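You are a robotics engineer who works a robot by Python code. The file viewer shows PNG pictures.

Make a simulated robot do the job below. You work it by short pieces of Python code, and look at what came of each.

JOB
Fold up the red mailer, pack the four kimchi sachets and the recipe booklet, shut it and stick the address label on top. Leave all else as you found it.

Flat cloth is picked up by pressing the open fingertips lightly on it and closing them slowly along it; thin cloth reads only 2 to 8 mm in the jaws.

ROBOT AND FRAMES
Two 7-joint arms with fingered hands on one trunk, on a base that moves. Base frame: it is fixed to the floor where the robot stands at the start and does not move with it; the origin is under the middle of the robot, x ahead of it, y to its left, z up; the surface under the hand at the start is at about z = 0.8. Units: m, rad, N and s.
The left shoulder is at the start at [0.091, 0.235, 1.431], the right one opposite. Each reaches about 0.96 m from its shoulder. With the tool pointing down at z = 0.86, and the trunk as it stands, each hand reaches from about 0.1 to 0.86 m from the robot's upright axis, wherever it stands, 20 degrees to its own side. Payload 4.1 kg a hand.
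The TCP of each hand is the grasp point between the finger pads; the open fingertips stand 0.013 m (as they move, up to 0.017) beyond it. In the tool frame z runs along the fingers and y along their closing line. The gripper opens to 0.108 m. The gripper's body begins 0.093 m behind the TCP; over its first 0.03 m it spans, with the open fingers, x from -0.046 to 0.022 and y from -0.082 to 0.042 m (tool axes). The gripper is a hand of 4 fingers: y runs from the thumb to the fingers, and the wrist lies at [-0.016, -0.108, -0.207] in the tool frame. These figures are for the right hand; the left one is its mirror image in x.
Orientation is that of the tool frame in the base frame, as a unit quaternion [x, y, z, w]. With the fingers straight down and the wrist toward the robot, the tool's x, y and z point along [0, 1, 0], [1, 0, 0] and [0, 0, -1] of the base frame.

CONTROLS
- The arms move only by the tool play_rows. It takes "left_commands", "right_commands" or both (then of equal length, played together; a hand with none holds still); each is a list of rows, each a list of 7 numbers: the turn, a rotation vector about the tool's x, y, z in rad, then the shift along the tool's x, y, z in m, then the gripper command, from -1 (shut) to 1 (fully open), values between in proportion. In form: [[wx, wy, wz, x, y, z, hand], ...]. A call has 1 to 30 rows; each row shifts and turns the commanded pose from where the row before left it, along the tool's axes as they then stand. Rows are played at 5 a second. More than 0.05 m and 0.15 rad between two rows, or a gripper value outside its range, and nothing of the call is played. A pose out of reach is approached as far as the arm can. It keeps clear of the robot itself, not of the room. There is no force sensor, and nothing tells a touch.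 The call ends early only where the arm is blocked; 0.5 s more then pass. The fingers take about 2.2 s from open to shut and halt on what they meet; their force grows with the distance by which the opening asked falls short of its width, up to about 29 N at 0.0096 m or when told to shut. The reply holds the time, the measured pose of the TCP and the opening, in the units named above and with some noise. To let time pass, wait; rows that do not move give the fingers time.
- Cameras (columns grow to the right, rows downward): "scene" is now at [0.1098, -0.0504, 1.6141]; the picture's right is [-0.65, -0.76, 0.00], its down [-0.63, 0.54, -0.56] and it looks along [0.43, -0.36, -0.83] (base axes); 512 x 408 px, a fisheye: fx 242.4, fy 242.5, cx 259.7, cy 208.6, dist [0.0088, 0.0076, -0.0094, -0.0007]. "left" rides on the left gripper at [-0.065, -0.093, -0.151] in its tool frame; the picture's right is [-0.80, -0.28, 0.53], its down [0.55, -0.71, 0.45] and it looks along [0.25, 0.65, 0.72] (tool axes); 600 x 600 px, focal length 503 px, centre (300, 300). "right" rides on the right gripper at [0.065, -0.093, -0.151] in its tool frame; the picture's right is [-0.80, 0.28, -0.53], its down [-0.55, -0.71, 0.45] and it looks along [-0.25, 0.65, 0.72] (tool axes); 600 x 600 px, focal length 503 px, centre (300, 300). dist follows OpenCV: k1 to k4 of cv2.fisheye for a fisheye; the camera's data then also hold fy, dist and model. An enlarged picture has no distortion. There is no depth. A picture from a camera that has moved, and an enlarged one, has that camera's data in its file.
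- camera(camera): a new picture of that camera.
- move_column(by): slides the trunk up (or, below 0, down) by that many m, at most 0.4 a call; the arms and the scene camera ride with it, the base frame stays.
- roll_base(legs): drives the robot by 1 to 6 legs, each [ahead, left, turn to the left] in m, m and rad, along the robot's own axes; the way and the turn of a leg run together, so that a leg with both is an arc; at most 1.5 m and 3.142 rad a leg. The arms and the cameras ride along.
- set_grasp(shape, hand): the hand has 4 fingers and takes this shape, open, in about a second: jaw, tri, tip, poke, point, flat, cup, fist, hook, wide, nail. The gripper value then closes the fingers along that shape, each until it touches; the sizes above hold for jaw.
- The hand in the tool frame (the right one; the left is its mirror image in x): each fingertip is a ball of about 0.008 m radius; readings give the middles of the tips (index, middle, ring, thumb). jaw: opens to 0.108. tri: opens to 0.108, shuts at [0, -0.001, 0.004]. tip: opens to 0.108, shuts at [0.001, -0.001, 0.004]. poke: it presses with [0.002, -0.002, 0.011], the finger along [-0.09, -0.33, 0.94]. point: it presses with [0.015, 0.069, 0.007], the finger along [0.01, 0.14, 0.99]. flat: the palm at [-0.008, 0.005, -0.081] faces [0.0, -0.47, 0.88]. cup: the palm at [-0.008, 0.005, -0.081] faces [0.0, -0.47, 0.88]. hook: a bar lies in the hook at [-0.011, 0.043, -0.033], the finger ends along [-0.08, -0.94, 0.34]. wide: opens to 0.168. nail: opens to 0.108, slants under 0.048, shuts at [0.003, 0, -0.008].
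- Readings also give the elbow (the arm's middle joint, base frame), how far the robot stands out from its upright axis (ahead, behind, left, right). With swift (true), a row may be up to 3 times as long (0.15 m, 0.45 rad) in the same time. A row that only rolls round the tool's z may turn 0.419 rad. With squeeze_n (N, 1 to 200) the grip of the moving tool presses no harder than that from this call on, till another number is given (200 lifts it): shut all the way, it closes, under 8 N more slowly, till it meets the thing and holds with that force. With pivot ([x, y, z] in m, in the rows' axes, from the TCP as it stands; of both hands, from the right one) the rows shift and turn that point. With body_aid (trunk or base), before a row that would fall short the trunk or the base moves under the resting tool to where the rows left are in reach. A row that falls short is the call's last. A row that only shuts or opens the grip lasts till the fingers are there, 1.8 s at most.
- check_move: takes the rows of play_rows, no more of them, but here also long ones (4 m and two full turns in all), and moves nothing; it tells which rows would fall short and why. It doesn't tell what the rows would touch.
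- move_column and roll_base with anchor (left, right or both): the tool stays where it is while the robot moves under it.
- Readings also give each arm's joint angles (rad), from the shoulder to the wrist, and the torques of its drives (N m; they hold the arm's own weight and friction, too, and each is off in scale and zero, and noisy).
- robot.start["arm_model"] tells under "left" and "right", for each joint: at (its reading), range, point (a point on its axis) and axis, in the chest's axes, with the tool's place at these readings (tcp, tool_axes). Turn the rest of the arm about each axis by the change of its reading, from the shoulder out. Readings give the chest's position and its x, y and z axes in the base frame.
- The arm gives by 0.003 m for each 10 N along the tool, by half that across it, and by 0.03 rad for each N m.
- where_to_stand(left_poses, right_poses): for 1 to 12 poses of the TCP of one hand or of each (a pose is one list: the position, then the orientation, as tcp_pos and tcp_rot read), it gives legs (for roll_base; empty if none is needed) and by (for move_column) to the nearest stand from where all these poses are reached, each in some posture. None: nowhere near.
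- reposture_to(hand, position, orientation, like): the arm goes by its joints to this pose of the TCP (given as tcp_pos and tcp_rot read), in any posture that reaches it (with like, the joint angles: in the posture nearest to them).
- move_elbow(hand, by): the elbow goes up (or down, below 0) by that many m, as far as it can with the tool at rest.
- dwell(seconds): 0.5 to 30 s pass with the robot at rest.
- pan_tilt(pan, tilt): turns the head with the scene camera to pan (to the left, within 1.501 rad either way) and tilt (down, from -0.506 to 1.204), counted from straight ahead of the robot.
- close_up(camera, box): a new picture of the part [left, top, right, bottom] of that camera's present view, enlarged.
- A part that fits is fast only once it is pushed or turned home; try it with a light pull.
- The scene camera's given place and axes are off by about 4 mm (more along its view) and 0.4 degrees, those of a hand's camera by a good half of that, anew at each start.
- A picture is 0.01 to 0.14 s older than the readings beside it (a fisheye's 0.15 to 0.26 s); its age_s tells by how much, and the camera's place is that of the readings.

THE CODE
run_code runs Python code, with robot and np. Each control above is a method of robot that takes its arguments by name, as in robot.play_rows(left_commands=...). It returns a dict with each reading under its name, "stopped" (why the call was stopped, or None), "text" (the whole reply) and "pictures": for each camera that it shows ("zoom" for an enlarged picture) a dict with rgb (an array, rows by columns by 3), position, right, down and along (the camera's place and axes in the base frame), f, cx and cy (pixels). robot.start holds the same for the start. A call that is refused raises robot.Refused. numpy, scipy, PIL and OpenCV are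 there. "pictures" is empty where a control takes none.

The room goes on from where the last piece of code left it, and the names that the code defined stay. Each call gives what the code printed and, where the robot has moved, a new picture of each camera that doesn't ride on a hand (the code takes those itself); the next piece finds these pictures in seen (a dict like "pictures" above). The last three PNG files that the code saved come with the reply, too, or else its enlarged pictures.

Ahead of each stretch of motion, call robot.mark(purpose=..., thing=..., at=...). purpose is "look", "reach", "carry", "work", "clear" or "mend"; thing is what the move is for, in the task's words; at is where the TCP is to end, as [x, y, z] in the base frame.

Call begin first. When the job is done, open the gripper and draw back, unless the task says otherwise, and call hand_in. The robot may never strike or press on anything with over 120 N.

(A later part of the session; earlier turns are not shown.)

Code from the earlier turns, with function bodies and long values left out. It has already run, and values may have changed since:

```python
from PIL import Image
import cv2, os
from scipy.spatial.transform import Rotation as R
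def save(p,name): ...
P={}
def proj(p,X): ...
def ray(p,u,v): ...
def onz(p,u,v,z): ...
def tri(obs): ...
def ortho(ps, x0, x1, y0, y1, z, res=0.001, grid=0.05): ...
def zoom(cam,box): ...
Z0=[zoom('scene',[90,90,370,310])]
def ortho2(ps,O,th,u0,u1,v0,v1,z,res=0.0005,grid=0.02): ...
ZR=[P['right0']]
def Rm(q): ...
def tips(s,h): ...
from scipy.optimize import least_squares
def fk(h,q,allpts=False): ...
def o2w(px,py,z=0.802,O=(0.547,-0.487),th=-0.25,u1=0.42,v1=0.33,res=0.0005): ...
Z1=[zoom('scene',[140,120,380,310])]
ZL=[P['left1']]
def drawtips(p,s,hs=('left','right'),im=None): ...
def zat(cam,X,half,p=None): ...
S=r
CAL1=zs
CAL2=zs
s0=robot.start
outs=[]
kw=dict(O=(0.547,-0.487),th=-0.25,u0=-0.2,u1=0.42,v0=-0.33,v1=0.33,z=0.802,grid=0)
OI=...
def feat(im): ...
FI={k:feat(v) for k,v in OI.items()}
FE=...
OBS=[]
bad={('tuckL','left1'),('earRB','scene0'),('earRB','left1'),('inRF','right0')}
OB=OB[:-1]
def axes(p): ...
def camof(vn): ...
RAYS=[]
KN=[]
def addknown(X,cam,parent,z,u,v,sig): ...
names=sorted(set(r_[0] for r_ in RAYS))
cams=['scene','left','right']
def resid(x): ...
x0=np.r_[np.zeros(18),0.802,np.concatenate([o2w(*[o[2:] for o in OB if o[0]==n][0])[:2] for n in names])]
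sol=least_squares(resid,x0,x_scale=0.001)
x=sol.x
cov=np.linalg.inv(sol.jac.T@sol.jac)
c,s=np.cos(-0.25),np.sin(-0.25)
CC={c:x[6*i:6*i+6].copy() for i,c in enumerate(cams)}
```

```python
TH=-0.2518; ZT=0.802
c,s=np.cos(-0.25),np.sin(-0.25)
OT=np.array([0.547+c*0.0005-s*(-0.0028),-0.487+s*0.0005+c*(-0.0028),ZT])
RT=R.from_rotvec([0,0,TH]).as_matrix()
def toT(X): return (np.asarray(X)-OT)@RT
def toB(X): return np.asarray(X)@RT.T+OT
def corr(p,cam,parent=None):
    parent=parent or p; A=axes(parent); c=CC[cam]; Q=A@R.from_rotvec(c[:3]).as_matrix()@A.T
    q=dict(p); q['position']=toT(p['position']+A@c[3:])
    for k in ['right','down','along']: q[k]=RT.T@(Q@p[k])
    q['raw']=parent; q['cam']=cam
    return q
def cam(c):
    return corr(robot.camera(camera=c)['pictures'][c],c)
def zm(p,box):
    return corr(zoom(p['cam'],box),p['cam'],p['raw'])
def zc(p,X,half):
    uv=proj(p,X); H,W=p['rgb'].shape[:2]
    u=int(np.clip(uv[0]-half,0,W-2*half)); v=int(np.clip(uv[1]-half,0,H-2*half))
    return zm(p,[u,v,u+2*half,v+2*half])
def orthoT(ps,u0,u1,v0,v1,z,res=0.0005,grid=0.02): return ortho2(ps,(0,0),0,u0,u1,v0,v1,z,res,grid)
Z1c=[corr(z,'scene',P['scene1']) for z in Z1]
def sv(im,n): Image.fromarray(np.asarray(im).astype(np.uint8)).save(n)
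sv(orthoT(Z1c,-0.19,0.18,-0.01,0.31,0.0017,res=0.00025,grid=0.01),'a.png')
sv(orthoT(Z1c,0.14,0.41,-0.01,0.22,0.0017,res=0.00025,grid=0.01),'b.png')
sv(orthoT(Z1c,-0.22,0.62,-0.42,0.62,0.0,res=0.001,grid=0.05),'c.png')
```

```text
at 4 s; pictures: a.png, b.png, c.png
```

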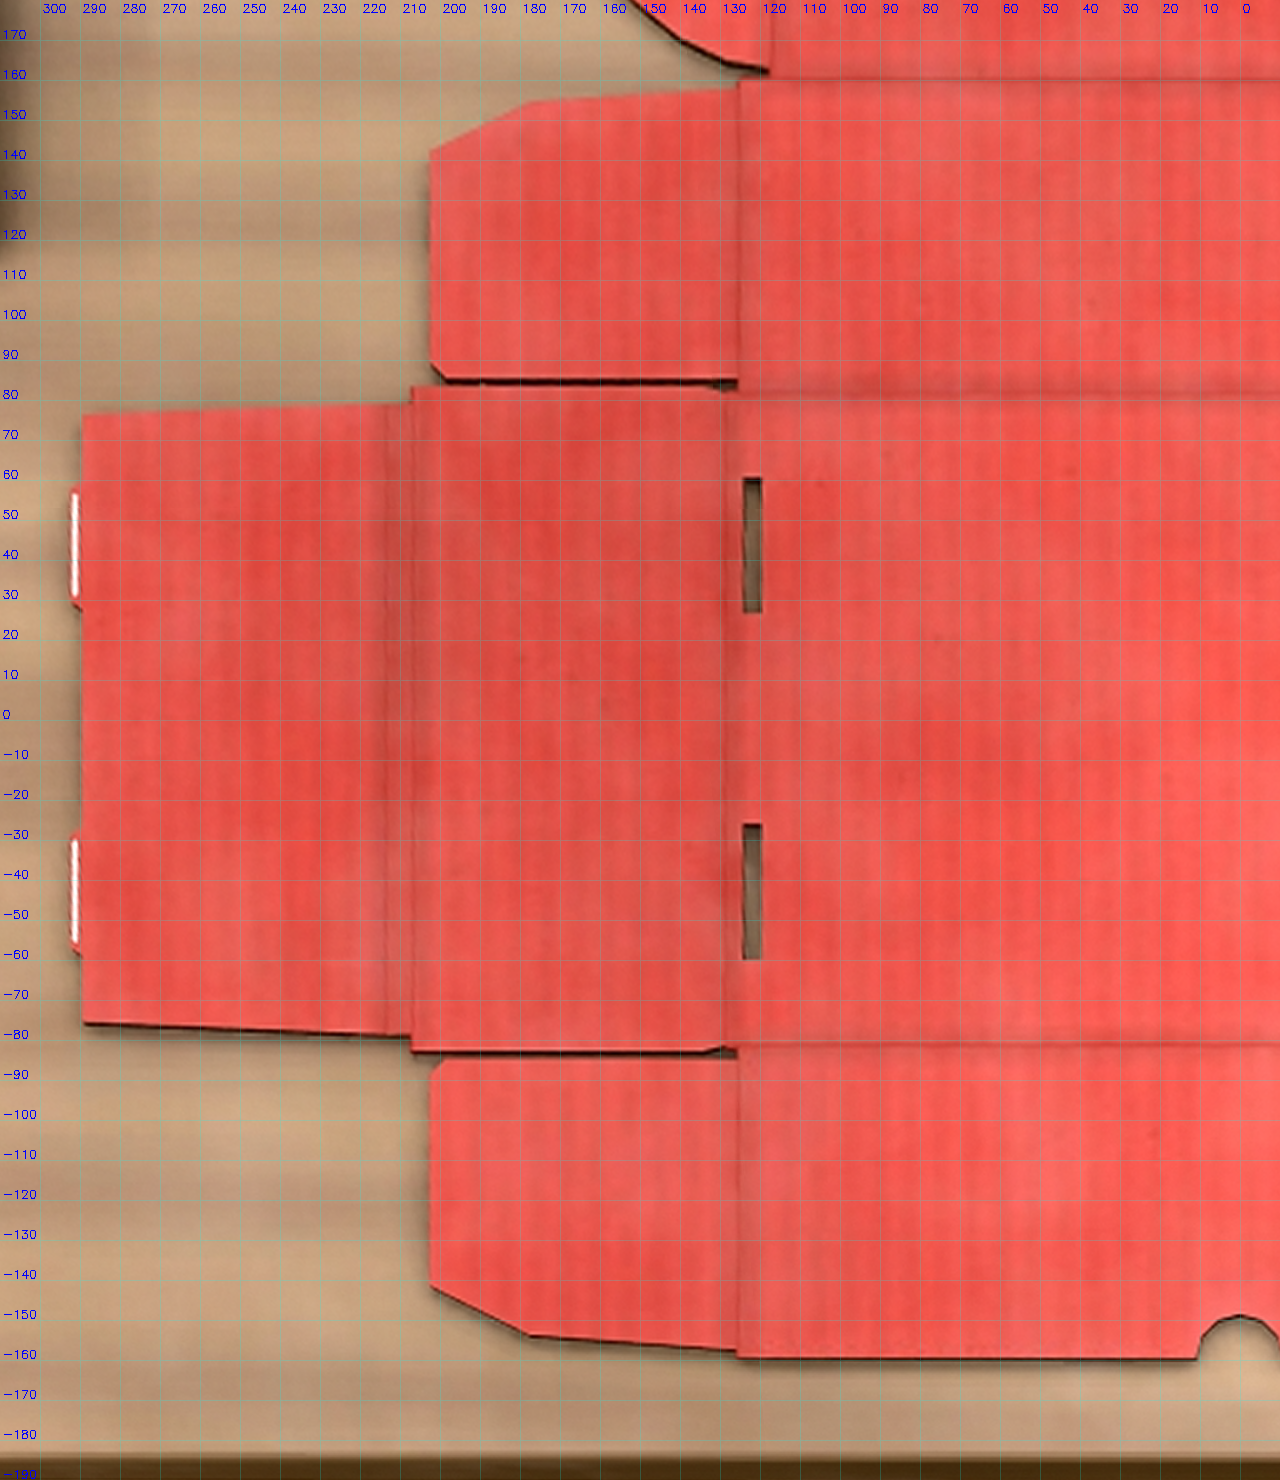

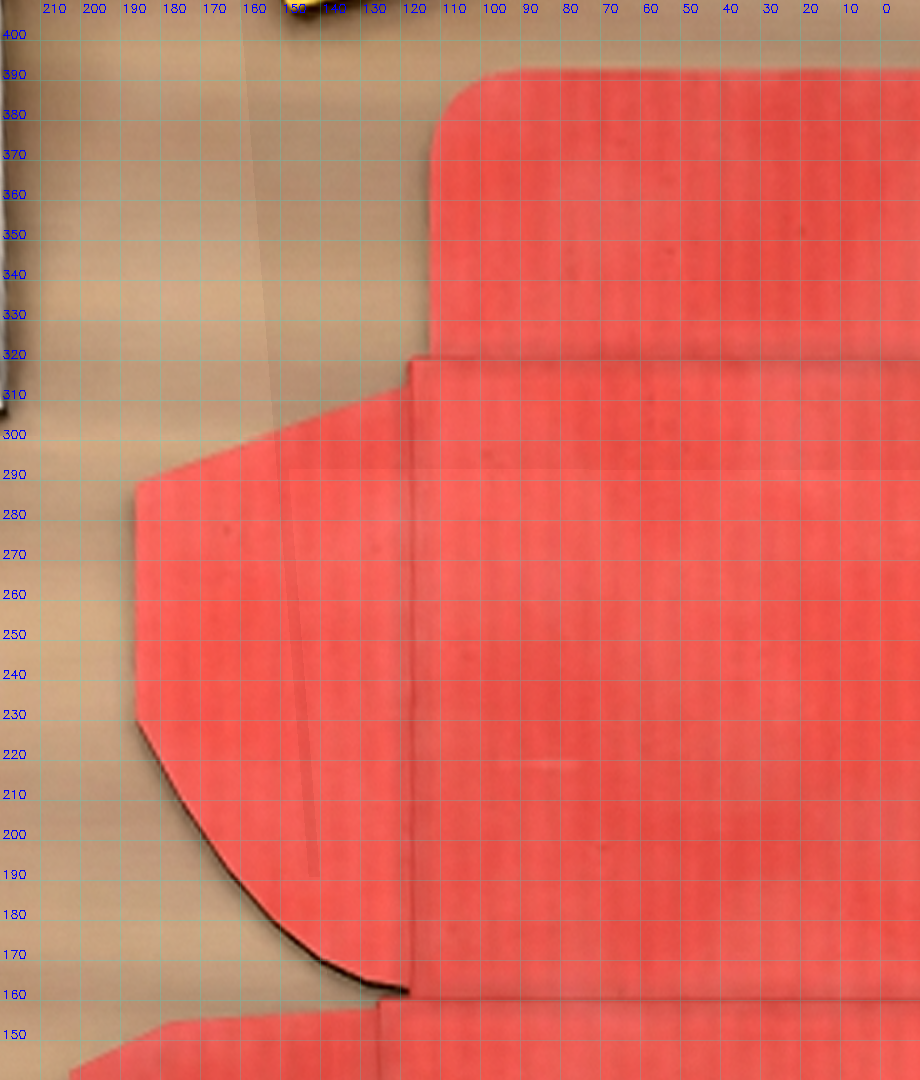

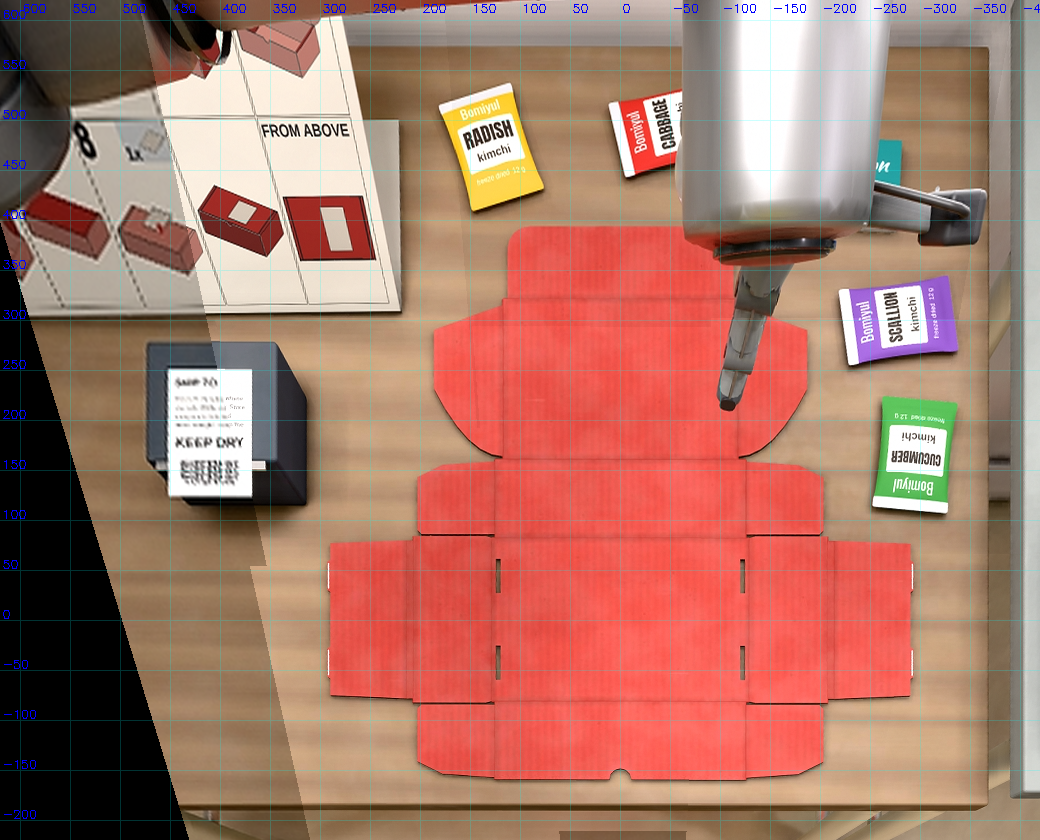

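```python
from scipy.spatial.transform import Slerp
R0=np.array([[0,1,0],[1,0,0],[0,0,-1.]]).T
def ori(yaw=0,pitch=0,roll=0):
    return R.from_euler('ZXY',[yaw,roll,-pitch],degrees=True).as_matrix()@R0
def angs(Rt):
    e=R.from_matrix(Rt@R0.T).as_euler('ZXY',degrees=True); return np.array([e[0],-e[2],e[1]])
def meas(s,h): return toT(s[h+'_tcp_pos']), RT.T@Rm(s[h+'_tcp_rot'])
def tipsT(s,h): return toT(tips(s,h))
CMD={h:[*meas(S,h),1.0] for h in ['left','right']}
def g_of(op): return float(np.clip(op/0.108*2-1,-1,1))
def mkrows(start,poses):
    p,Rt=start[0].copy(),start[1].copy(); rows=[]
    for q,Rq,g in poses:
        w=R.from_matrix(Rt.T@Rq).as_rotvec(); d=Rt.T@(q-p)
        rows.append([*map(float,w),*map(float,d),float(g)]); p,Rt=np.array(q,float),Rq
    return rows
def path(h,wps,v=0.035,w=0.12,n=None,start=None,ease=True,rnd=True):
    # wps: list of (pos,R,grip); None keeps the value. Returns one pose a row.
    cur=start or CMD[h]; K=[(np.array(cur[0],float),cur[1],cur[2])]
    for p,Rt,g in wps:
        K.append((K[-1][0] if p is None else np.array(p,float),K[-1][1] if Rt is None else Rt,K[-1][2] if g is None else g))
    L=[max(np.linalg.norm(b[0]-a[0])/v,R.from_matrix(a[1].T@b[1]).magnitude()/w,abs(b[2]-a[2])/0.2,1e-3) for a,b in zip(K,K[1:])]
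    cs=np.r_[0,np.cumsum(L)]; N=n or max(1,int(np.ceil(cs[-1]*(1.2 if ease else 1))))
    t=np.arange(1,N+1)/N
    if ease and N>2:
        a=0.17; f=np.where(t<a,t*t/(2*a),np.where(t>1-a,1-a-(1-t)**2/(2*a),t-a/2))/(1-a)
    else: f=t
    ss=np.clip(f*cs[-1],0,cs[-1]); sl=Slerp(cs,R.from_matrix([k[1] for k in K]))
    PP=np.array([k[0] for k in K]); G=[k[2] for k in K]
    return [(np.array([np.interp(x,cs,PP[:,i]) for i in range(3)]),sl(x).as_matrix(),float(np.interp(x,cs,G))) for x in ss]
def pad(L,Rr):
    if L and Rr:
        n=max(len(L),len(Rr)); L=L+[L[-1]]*(n-len(L)); Rr=Rr+[Rr[-1]]*(n-len(Rr))
    return L,Rr
def chk(left=None,right=None):
    left,right=pad(left,right); k={}
    def thin(ps):
        if len(ps)<=30: return ps
        return [ps[i] for i in np.round(np.linspace(0,len(ps)-1,30)).astype(int)]
    if left: k['left_commands']=mkrows(CMD['left'],thin(left))
    if right: k['right_commands']=mkrows(CMD['right'],thin(right))
    r=robot.check_move(**k); print(r['text']); return r
def rep(hs=('left','right')):
    for h in hs:
        p,Rt=meas(S,h)
        print(h,'tcp',(p*1000).round(1),'err',((p-CMD[h][0])*1000).round(1),'ang',angs(Rt).round(1),'rerr %.3f'%R.from_matrix(CMD[h][1].T@Rt).magnitude(),'open',S[h+'_opening'],S[h+'_shape'])
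        print('   tips',(tipsT(S,h)*1000).round(1).tolist()); print('   q',S[h+'_joint angles'],'elbow',toT(S[h+'_elbow']).round(2)); print('   tau',S[h+'_joint torques'])
    print('t',S['t'],'chest',toT(S['chest position']).round(3))
HIST=[]
def play(left=None,right=None,quiet=False,**kw):
    global S
    left,right=pad(left,right); n=len(left or right)
    nch=int(np.ceil(n/30)); b=np.round(np.linspace(0,n,nch+1)).astype(int)
    for i,j in zip(b,b[1:]):
        k=dict(kw)
        if left: k['left_commands']=mkrows(CMD['left'],left[i:j])
        if right: k['right_commands']=mkrows(CMD['right'],right[i:j])
        S=robot.play_rows(**k)
        if left: CMD['left']=list(left[j-1])
        if right: CMD['right']=list(right[j-1])
        HIST.append(({h:list(CMD[h]) for h in CMD},{k_:v_ for k_,v_ in S.items() if k_!='pictures'}))
        if S['stopped']:
            print('STOPPED',S['stopped']); print(S['text']); rep(); raise RuntimeError('stopped')
    if not quiet: rep([h for h,x in (('left',left),('right',right)) if x])
    return S
def mark(purpose,thing,at): robot.mark(purpose=purpose,thing=thing,at=[float(a) for a in toB(at)])
def sync(h):
    CMD[h][0],CMD[h][1]=meas(S,h)
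rep()
Lp=path('left',[([-0.15,0.05,0.05],ori(-10,10),g_of(0.04))])
Rp=path('right',[([0.0,-0.085,0.04],ori(75,10),g_of(0.04))])
print(len(Lp),len(Rp)); r=chk(Lp,Rp); print(r.keys())
```

```text
left tcp [ 84.2 -79.6 292.8] err [0. 0. 0.] ang [ 0.  -0.   0.2] rerr 0.000 open 0.1077 jaw
   tips [[145.4, -89.2, 289.1], [145.1, -69.1, 289.1], [145.6, -51.7, 292.8], [22.7, -73.2, 290.0]]
   q [1.271, 0.382, -1.227, 1.737, -2.473, 1.602, -1.613] elbow [-0.01  0.27  0.53]
   tau [24.19, 3.33, 11.08, 1.35, -0.23, 0.09, -0.05]
right tcp [ -87.4 -494.   246.6] err [0. 0. 0.] ang [ 0.1 -0.2  0.1] rerr 0.000 open 0.1076 jaw
   tips [[-26.6, -485.5, 242.9], [-25.2, -504.0, 241.9], [-24.8, -521.9, 246.2], [-147.9, -500.5, 244.7]]
   q [-0.777, 1.824, -0.222, 2.155, -0.232, -0.361, 1.904] elbow [-0.41 -0.61  0.69]
   tau [3.98, 11.38, 5.7, 2.41, -0.23, -0.19, 0.04]
t 4.2 chest [-0.468  0.002  0.613]
13 16
every row is in reach
left fingertips at the last pose, as now bent (base frame): [[0.464, -0.435, 0.859], [0.472, -0.418, 0.859], [0.48, -0.402, 0.863], [0.361, -0.371, 0.84]]
right fingertips at the last pose, as now bent (base frame): [[0.546, -0.512, 0.851], [0.563, -0.521, 0.851], [0.579, -0.53, 0.855], [0.501, -0.625, 0.832]]
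dict_keys(['stopped', 'text', 'every row is in reach', 'left fingertips at the last pose, as now bent (base frame)', 'right fingertips at the last pose, as now bent (base frame)', 'pictures'])
at 4 s; pictures: scene
```

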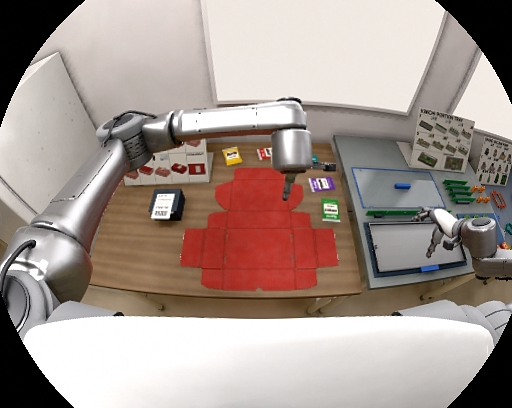

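```python
def keychk(h,keys,dz=0,du=0):
    ps=[(np.array(p,float)+[du,0,dz],ori(*a),0.) for p,a in keys]
    r=robot.check_move(**{h+'_commands':mkrows(CMD[h],ps)})
    print(h,dz,'::',r['text'].split('\n'+h+' fingertips')[0])
KL=[([-0.15,0.05,0.05],(0,10)),([-0.15,0.05,0.0],(0,10)),([-0.03,0.05,0.07],(0,10)),([0.1,0.13,0.12],(0,0)),([0.30,0.13,0.0],(0,-10)),([0.22,0.13,0.17],(0,-10)),([0.05,0.13,0.23],(0,0)),([0,0.28,0.0],(-90,10)),([0,0.13,0.16],(-90,0)),([0,0.125,0.03],(-90,0))]
KR=[([0,-0.085,0.0],(75,10)),([0,-0.28,0.0],(90,10)),([0,-0.13,0.16],(90,0)),([0,-0.125,0.03],(90,0)),([0.16,-0.295,0.0],(70,0)),([0.29,-0.28,0.0],(0,0)),([0.43,-0.22,0.0],(0,10))]
for dz in [0,0.1,0.18]:
    keychk('left',KL,dz); keychk('right',KR,dz)
```

```text
left 0 :: left hand would fall short: row 5 (row 5: the arm is stretched; short by 0.021 m and 0.017 rad; another posture of the arm reaches the last pose; with body_aid the robot looks for a place from which the rows are in reach)
right 0 :: right hand would fall short: row 7 (row 7: the arm is stretched; short by 0.111 m and 0.122 rad; the last pose is in reach with the trunk moved by -0.15 m; with body_aid the robot looks for a place from which the rows are in reach)
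left 0.1 :: every row is in reach
right 0.1 :: right hand would fall short: row 7 (row 7: the arm is stretched; short by 0.029 m and 0.035 rad; the last pose is in reach with the trunk moved by -0.05 m; with body_aid the robot looks for a place from which the rows are in reach)
left 0.18 :: every row is in reach
right 0.18 :: every row is in reach
at 4 s; pictures: scene
```

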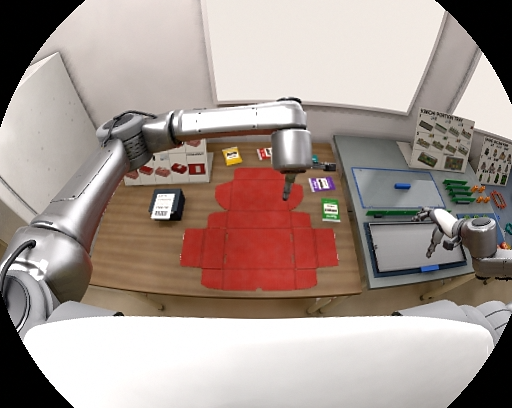

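```python
mark('reach','red mailer: front wall',[-0.15,0.05,0.045])
S=robot.set_grasp(shape='nail',hand='left'); S=robot.set_grasp(shape='nail',hand='right')
print(S['left_fingertips'],S['right_fingertips'])
Lp=path('left',[([-0.15,0.05,0.165],ori(-10,10),g_of(0.04))],n=16)
Rp=path('right',[([0.0,-0.085,0.16],ori(75,10),g_of(0.04))],n=16)
play(Lp,Rp)
S=robot.move_column(by=-0.12)
for h in CMD: CMD[h][0]=CMD[h][0]+[0,0,-0.12]
rep(); print(S['left_fingertips'],S['right_fingertips'])
sc=cam('scene')
def drawT(p,hs=('left','right')):
    im=np.ascontiguousarray(np.asarray(p['rgb']).astype(np.uint8)).copy()
    for h in hs:
        for X in tipsT(S,h):
            uv=proj(p,X)
            if np.all(np.isfinite(uv)) and abs(uv).max()<5000:
                rr=p['f']*0.008/((X-p['position'])@p['along'])
                cv2.circle(im,(int(round((uv[0]-.5)*8)),int(round((uv[1]-.5)*8))),int(rr*8),(0,255,0),1,cv2.LINE_AA,3)
    return im
zs=[zc(sc,CMD['right'][0]+[0,0,0.03],24),zc(sc,CMD['left'][0],24),zc(sc,[0,0,0.1],110)]
sv(np.hstack([drawT(z) for z in zs]),'a.png')
sv(np.hstack([drawT(cam('left'),['left']),drawT(cam('right'),['right'])]),'b.png')
```

```text
[[0.0002, 0.0611, 0.0038], [0.0095, -0.0047, -0.051], [0.0271, -0.0073, -0.06], [0.0064, -0.0615, 0.0028]] [[0.0009, 0.0615, 0.0034], [-0.0102, -0.0046, -0.0461], [-0.0267, -0.0077, -0.0574], [-0.0064, -0.0605, 0.0021]]
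left tcp [-152.2   51.3  164.9] err [-2.2  1.3 -0.1] ang [-9.8  9.7  0. ] rerr 0.006 open 0.0406 nail
   tips [[-126.3, 46.1, 177.9], [-163.6, 62.9, 214.4], [-165.8, 80.8, 222.1], [-182.3, 57.8, 169.0]]
   q [1.351, 0.169, -2.129, 2.339, -2.861, 1.885, -0.639] elbow [-0.02  0.2   0.52]
   tau [16.48, 2.66, 5.95, 4.22, 0.09, 0.83, -0.07]
right tcp [ -1.9 -84.3 162.4] err [-1.9  0.7  2.4] ang [74.8  9.9 -0.1] rerr 0.005 open 0.0388 nail
   tips [[4.0, -61.9, 174.5], [4.9, -99.6, 212.7], [19.2, -108.3, 220.1], [-9.1, -113.1, 167.0]]
   q [0.859, 1.007, -1.623, 2.086, 0.527, -0.318, 0.424] elbow [-0.15 -0.51  0.5 ]
   tau [14.79, 7.76, 7.15, 5.59, -0.85, 0.77, 0.11]
t 10.5 chest [-0.467  0.002  0.616]
left tcp [-151.6   52.2   45.2] err [-1.6  2.2  0.2] ang [-9.8  9.7  0. ] rerr 0.006 open 0.0406 nail
   tips [[-125.7, 46.9, 58.2], [-163.0, 63.8, 94.7], [-165.2, 81.7, 102.4], [-181.7, 58.6, 49.3]]
   q [1.353, 0.169, -2.131, 2.34, -2.859, 1.887, -0.635] elbow [-0.02  0.2   0.4 ]
   tau [16.45, 2.23, 5.62, 4.18, -0.04, 0.85, -0.06]
right tcp [ -1.8 -83.1  42. ] err [-1.8  1.9  2. ] ang [74.8  9.9 -0.1] rerr 0.005 open 0.0399 nail
   tips [[3.7, -57.7, 53.6], [4.9, -98.5, 92.3], [19.2, -107.2, 99.7], [-9.1, -112.0, 46.6]]
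   q [0.869, 1.009, -1.637, 2.084, 0.51, -0.309, 0.447] elbow [-0.15 -0.5   0.37]
   tau [15.06, 8.12, 7.43, 5.55, -0.89, 0.89, 0.04]
t 12.5 chest [-0.468  0.002  0.495]
[[-0.0008, 0.0282, -0.0084], [0.0095, -0.0047, -0.051], [0.0267, -0.0085, -0.0595], [0.0012, -0.0296, -0.0092]] [[0.0013, 0.0276, -0.007], [-0.0106, -0.0042, -0.0518], [-0.0267, -0.0075, -0.0598], [-0.0006, -0.0285, -0.0096]]
at 12 s; pictures: scene, a.png, b.png
```

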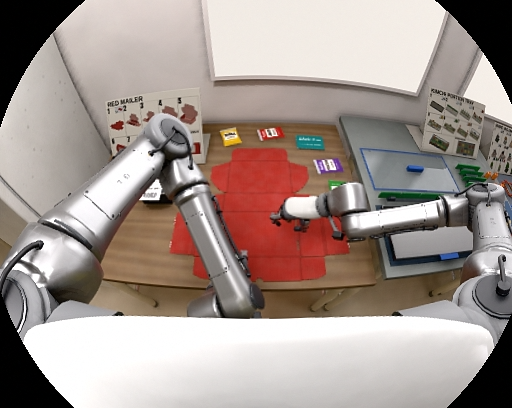

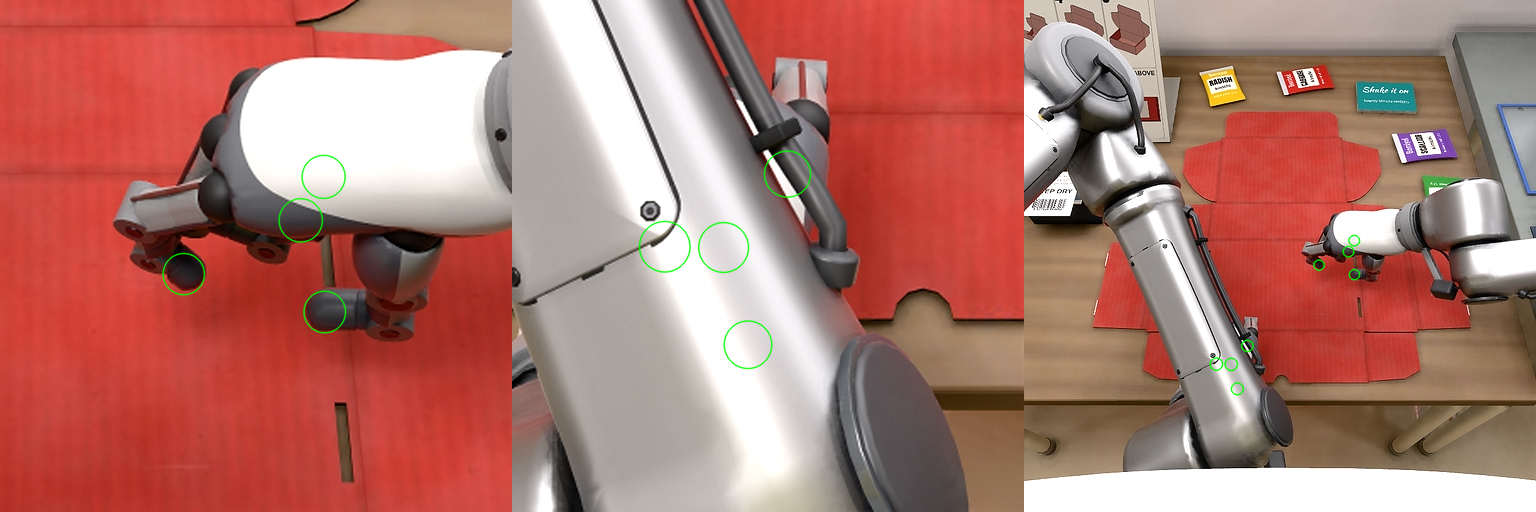

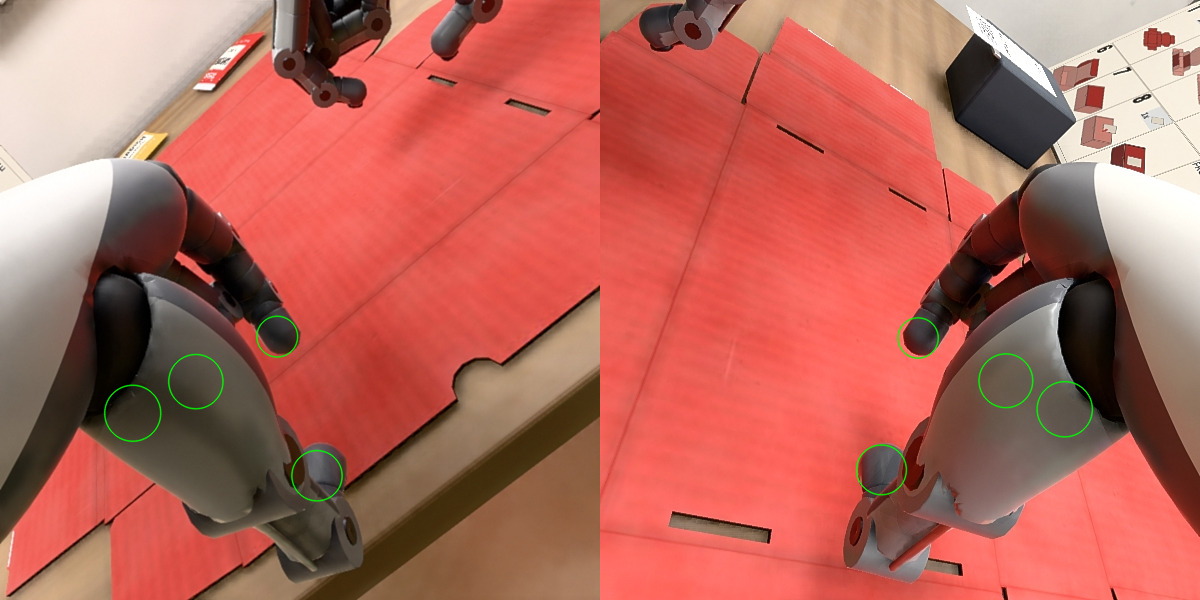

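```python
lc=cam('left'); rc=cam('right')
zs=[zc(lc,tipsT(S,'right')[0],50),zc(lc,tipsT(S,'right')[3],50),zc(rc,tipsT(S,'left')[0],50)]
sv(np.hstack([drawT(z) for z in zs]),'a.png')
for z in zs: print(z['position'],z['along'],z['down'],z['f'])
NZ=zs
zs=[zc(lc,tipsT(S,'left')[3]+[-0.01,0,0],80),zc(lc,tipsT(S,'left')[0],60),zc(sc,tipsT(S,'right')[3],12)]
sv(np.hstack([cv2.resize(drawT(z),(600,600)) for z in zs]),'b.png')
```

```text
[-0.27819564  0.00817394  0.17872613] [ 0.79498913  0.1150846  -0.5953772 ] [-0.5143875   0.64819347 -0.56160637] 3019.9
[-0.27819564  0.00817394  0.17872613] [ 0.79498913  0.1150846  -0.5953772 ] [-0.5143875   0.64819347 -0.56160637] 3019.9
[-0.09528527 -0.18000092  0.17687322] [ 0.43966913  0.67063156 -0.59729557] [ 0.36895    -0.74106736 -0.56071818] 3019.9
at 12 s; pictures: a.png, b.png
```

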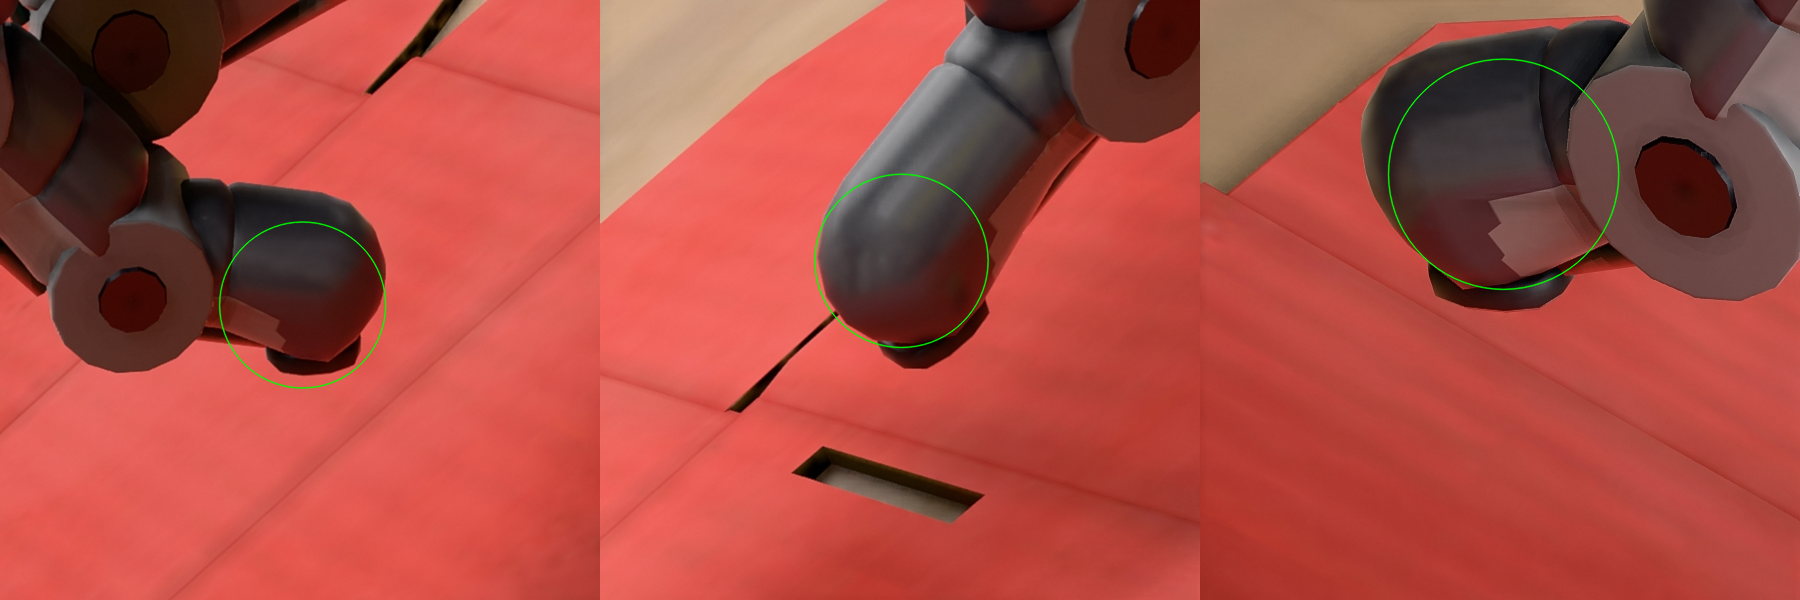

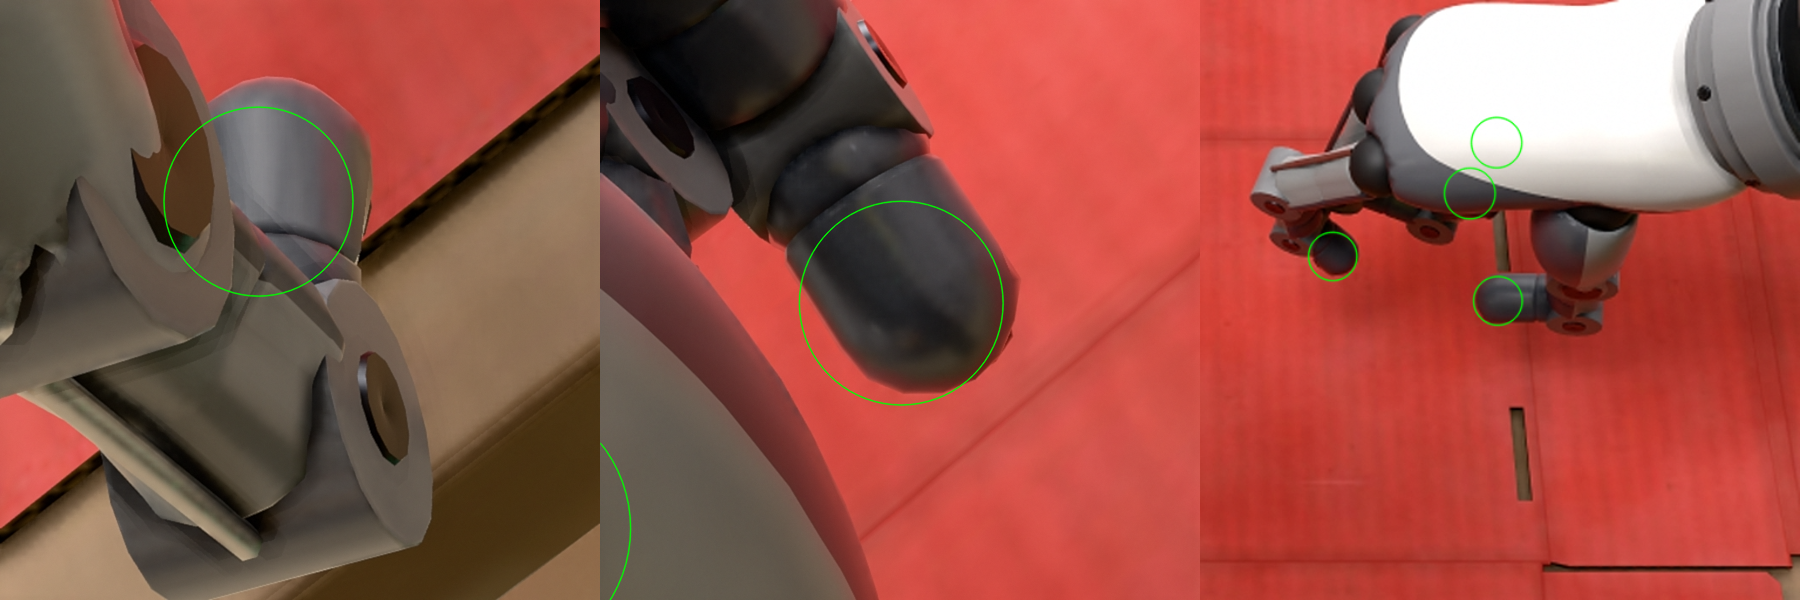

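```python
def planeview(ps,C,ex,ey,w,h,res,grid=None):
    a=(np.arange(int(w/res))+.5)*res-w/2; b=(np.arange(int(h/res))+.5)*res-h/2
    A,B=np.meshgrid(a,b); W=np.asarray(C)+A[...,None]*ex+B[...,None]*ey
    out=np.zeros(A.shape+(3,),np.uint8)
    for p in ps:
        uv=np.nan_to_num(proj(p,W),nan=-1e3).astype(np.float32); im=np.asarray(p['rgb']).astype(np.uint8)
        o=cv2.remap(im,uv[...,0]-0.5,uv[...,1]-0.5,cv2.INTER_CUBIC)
        m=(uv[...,0]>2)&(uv[...,1]>2)&(uv[...,0]<im.shape[1]-2)&(uv[...,1]<im.shape[0]-2); out[m]=o[m]
    if grid:
        ov=out.copy()
        for k in range(-60,61):
            x=int(round((k*grid+w/2)/res)); cv2.line(ov,(x,0),(x,out.shape[0]),(0,255,255) if k else (255,255,0),1)
            y=int(round((k*grid+h/2)/res)); cv2.line(ov,(0,y),(out.shape[1],y),(0,255,255) if k else (255,255,0),1)
        out=cv2.addWeighted(out,0.7,ov,0.3,0)
    return out
def gam(im,g=0.6): return (255*(np.asarray(im)/255.)**g).astype(np.uint8)
pr,Rr_=meas(S,'right'); pl,Rl_=meas(S,'left')
a=planeview([lc,NZ[0]],tipsT(S,'right')[0],-Rr_[:,1],Rr_[:,2],0.06,0.06,0.0001,0.005)
b=planeview([lc,NZ[1]],tipsT(S,'right')[3],-Rr_[:,1],Rr_[:,2],0.06,0.06,0.0001,0.005)
c_=planeview([rc,NZ[2]],tipsT(S,'left')[0],-Rl_[:,1],Rl_[:,2],0.06,0.06,0.0001,0.005)
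sv(gam(np.hstack([a,b,c_])),'a.png')
print(Rr_.T@(tipsT(S,'right')[0]-lc['position']),Rr_.T@(tipsT(S,'right')[3]-lc['position']),Rl_.T@(tipsT(S,'left')[0]-rc['position']))
```

```text
[-0.28907749 -0.01116659  0.12561237] [-0.29097749 -0.06726659  0.12301237] [ 0.21839295 -0.0877116   0.10540366]
at 12 s; pictures: a.png
```

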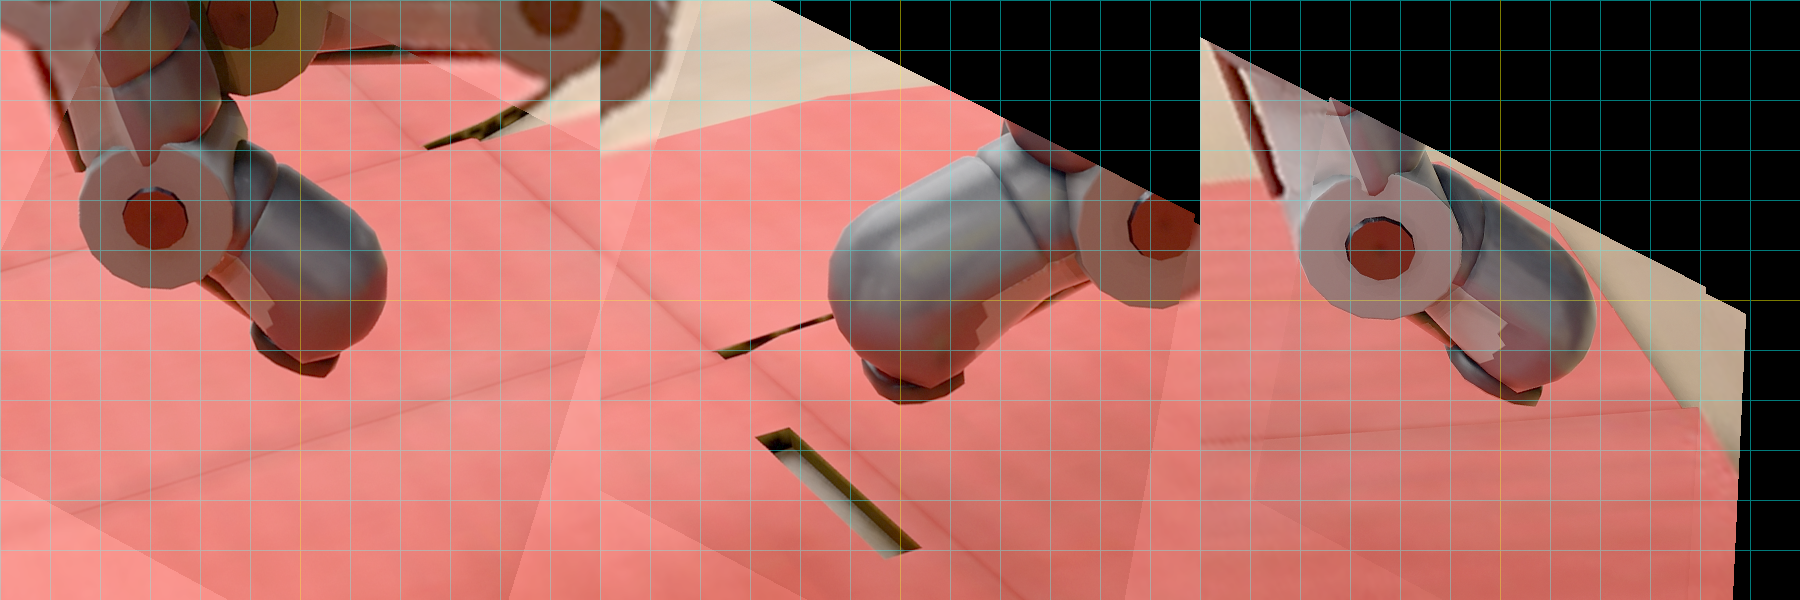

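```python
ZLc=[lc]+[zc(lc,X,60) for X in [[-0.16,0,0],[-0.16,-0.04,0],[-0.16,0.03,0],[-0.1,-0.12,0],[-0.04,-0.12,0],[0.04,-0.12,0],[-0.15,0.13,0],[-0.12,0.2,0],[-0.08,0.2,0],[-0.08,0.13,0],[-0.08,0.28,0]]]
sv(orthoT(ZLc,-0.2,0.09,-0.2,0.3,0.0017,res=0.0003,grid=0.01),'a.png')
sv(np.hstack([gam(ZLc[1]['rgb'],0.8),gam(ZLc[7]['rgb'],0.8),gam(ZLc[10]['rgb'],0.8)]),'b.png')
```

```text
at 12 s; pictures: a.png, b.png
```

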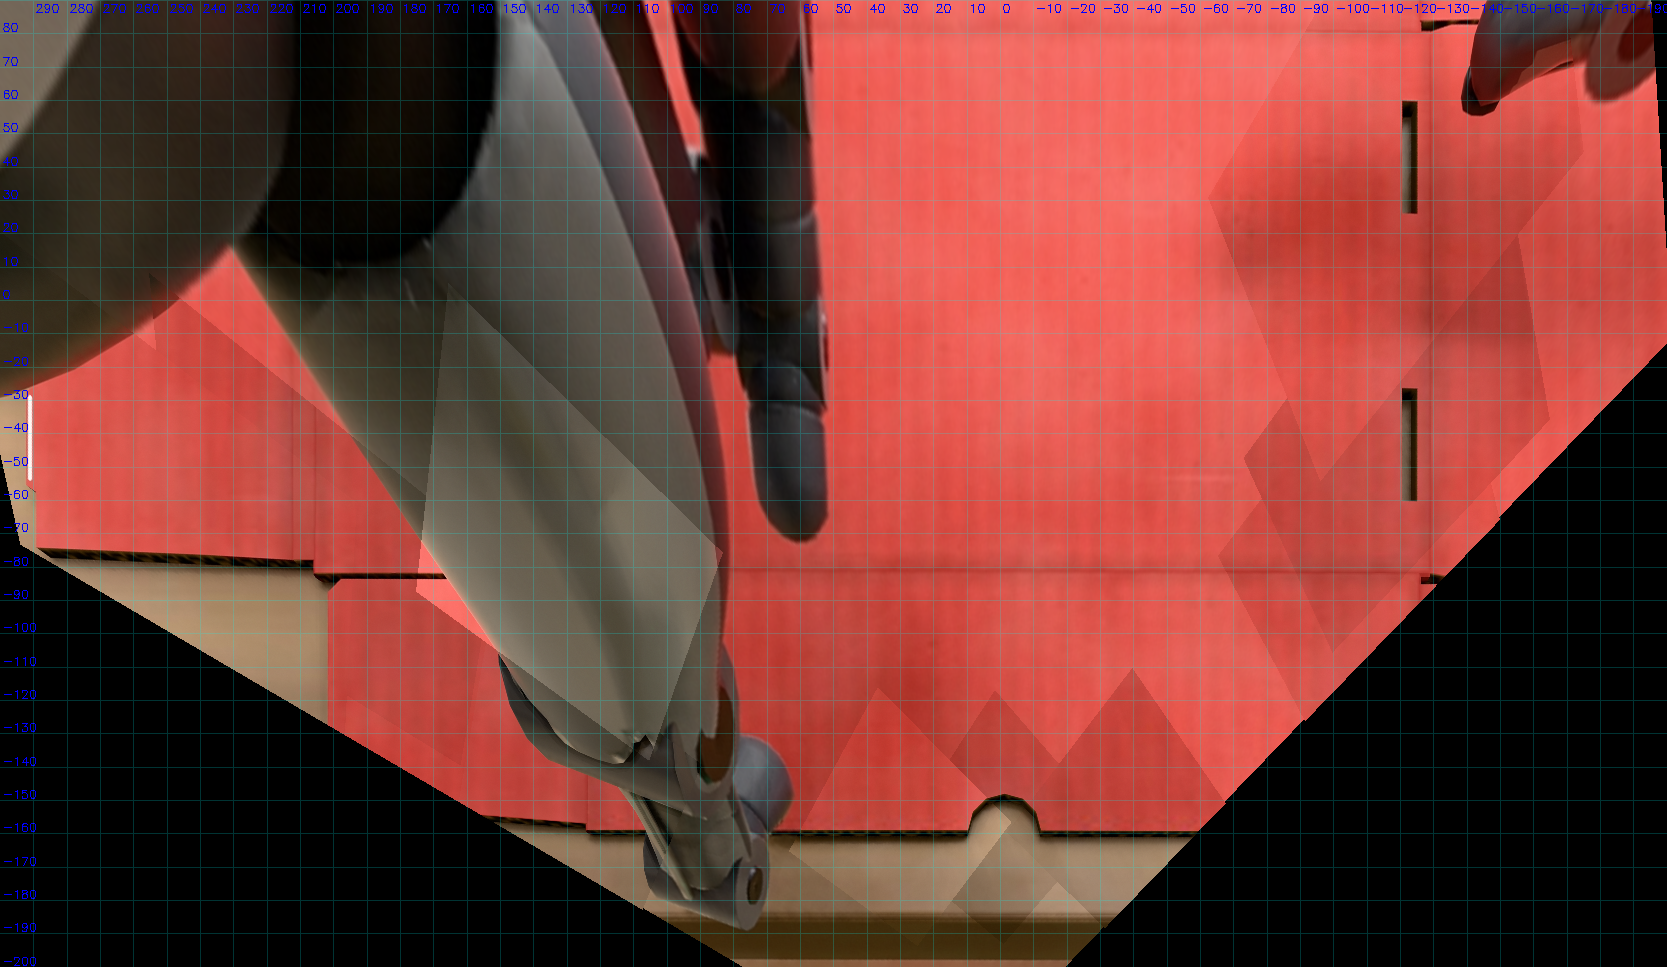

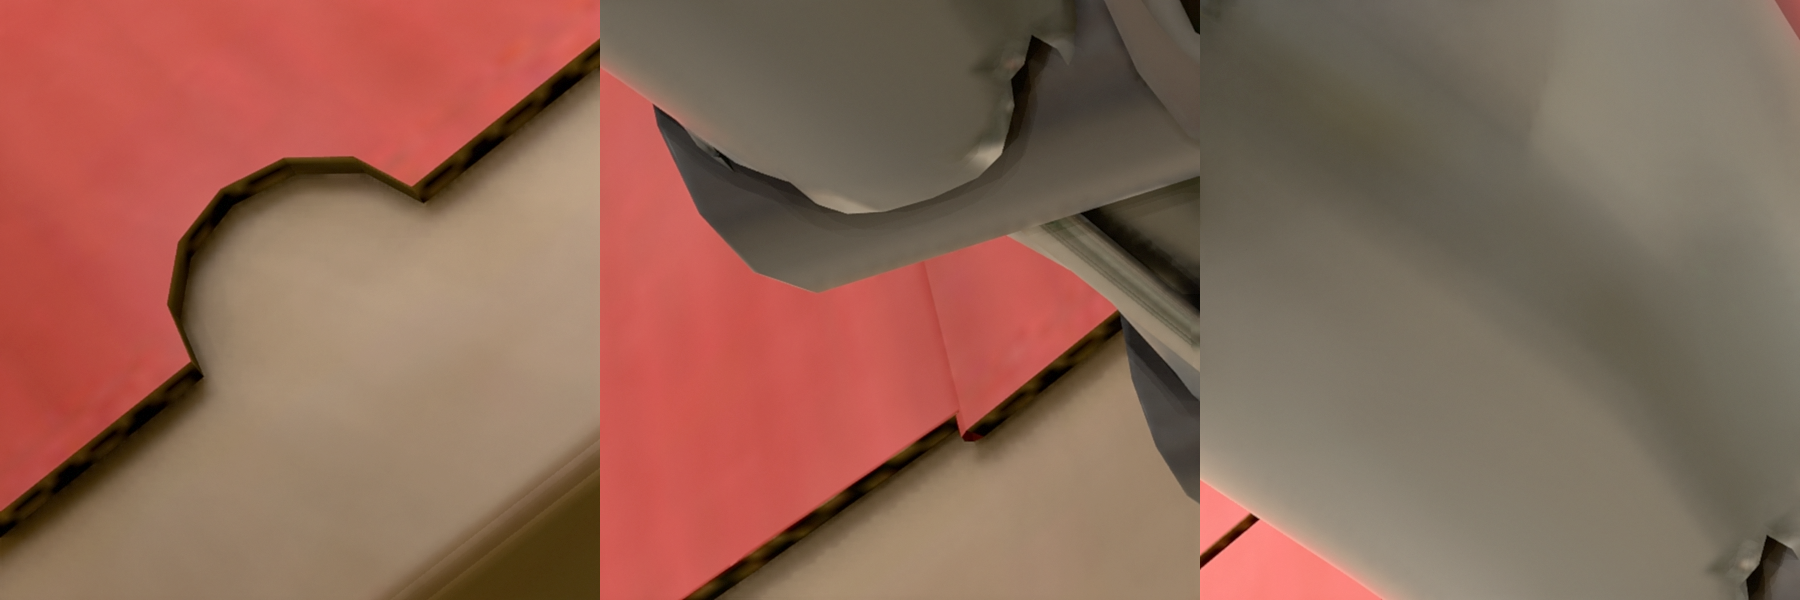

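```python
sync('left'); sync('right')
TIP={'left':{'i':np.array([-0.0008,0.0282,-0.0084]),'t':np.array([0.0012,-0.0296,-0.0092])},'right':{'i':np.array([0.0013,0.0280,-0.0078]),'t':np.array([-0.0006,-0.0288,-0.0094])}}
def at(h,f,X,Rt): return np.asarray(X,float)-Rt@TIP[h][f]
Rl=ori(-10,4); Rr=ori(75,-1)
tl=at('left','t',[-0.171,0.055,0.008],Rl)
mark('reach','red mailer: hold base, front wall edge',tl)
Lp=path('left',[(tl+[0,0,0.012],Rl,None)],v=0.015)
Lp+=path('left',[(tl,None,None)],v=0.004,start=Lp[-1])
Rp=path('right',[([0.005,-0.085,0.013],Rr,None)],v=0.015)
Rp+=path('right',[([0.005,-0.085,0.0005],None,None)],v=0.004,start=Rp[-1])
play(Lp,Rp)
print(S['left_fingertips'],S['right_fingertips'])
lc=cam('left'); rc=cam('right')
zs=[zc(lc,tipsT(S,'left')[3]+[0,0,0],80),zc(lc,tipsT(S,'right')[0],60),zc(rc,tipsT(S,'left')[0],60)]
sv(np.hstack([gam(drawT(z),0.8) for z in zs]),'a.png')
sv(np.hstack([lc['rgb'],rc['rgb']]),'b.png')
```

```text
left tcp [-142.9   48.8    0.8] err [-1.4  0.2 -0.1] ang [-10.    4.3  -0.1] rerr 0.006 open 0.0406 nail
   tips [[-115.9, 43.2, 11.3], [-149.6, 59.7, 51.3], [-151.0, 77.4, 59.5], [-172.4, 55.2, 7.7]]
   q [1.337, 0.201, -2.152, 2.215, -2.848, 1.67, -0.674] elbow [-0.02  0.21  0.39]
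   tau [17.33, 3.01, 5.99, 3.79, -0.1, 0.78, -0.01]
right tcp [  4.5 -83.7   1.7] err [-0.5  1.3  1.2] ang [75.2 -0.6 -0. ] rerr 0.008 open 0.0402 nail
   tips [[10.6, -57.0, 9.1], [13.8, -89.9, 53.5], [28.5, -97.1, 61.6], [-2.2, -111.3, 11.6]]
   q [0.969, 0.902, -1.745, 2.004, 0.6, -0.442, 0.443] elbow [-0.11 -0.47  0.38]
   tau [15.04, 7.98, 5.47, 4.13, -0.65, 0.28, -0.04]
t 14.2 chest [-0.468  0.003  0.495]
[[-0.0008, 0.0282, -0.0084], [0.0095, -0.0047, -0.051], [0.0267, -0.0085, -0.0595], [0.0012, -0.0296, -0.0092]] [[0.0009, 0.0273, -0.0077], [-0.0106, -0.0042, -0.0518], [-0.0267, -0.0075, -0.0598], [-0.0006, -0.0285, -0.0096]]
at 14 s; pictures: scene, a.png, b.png
```

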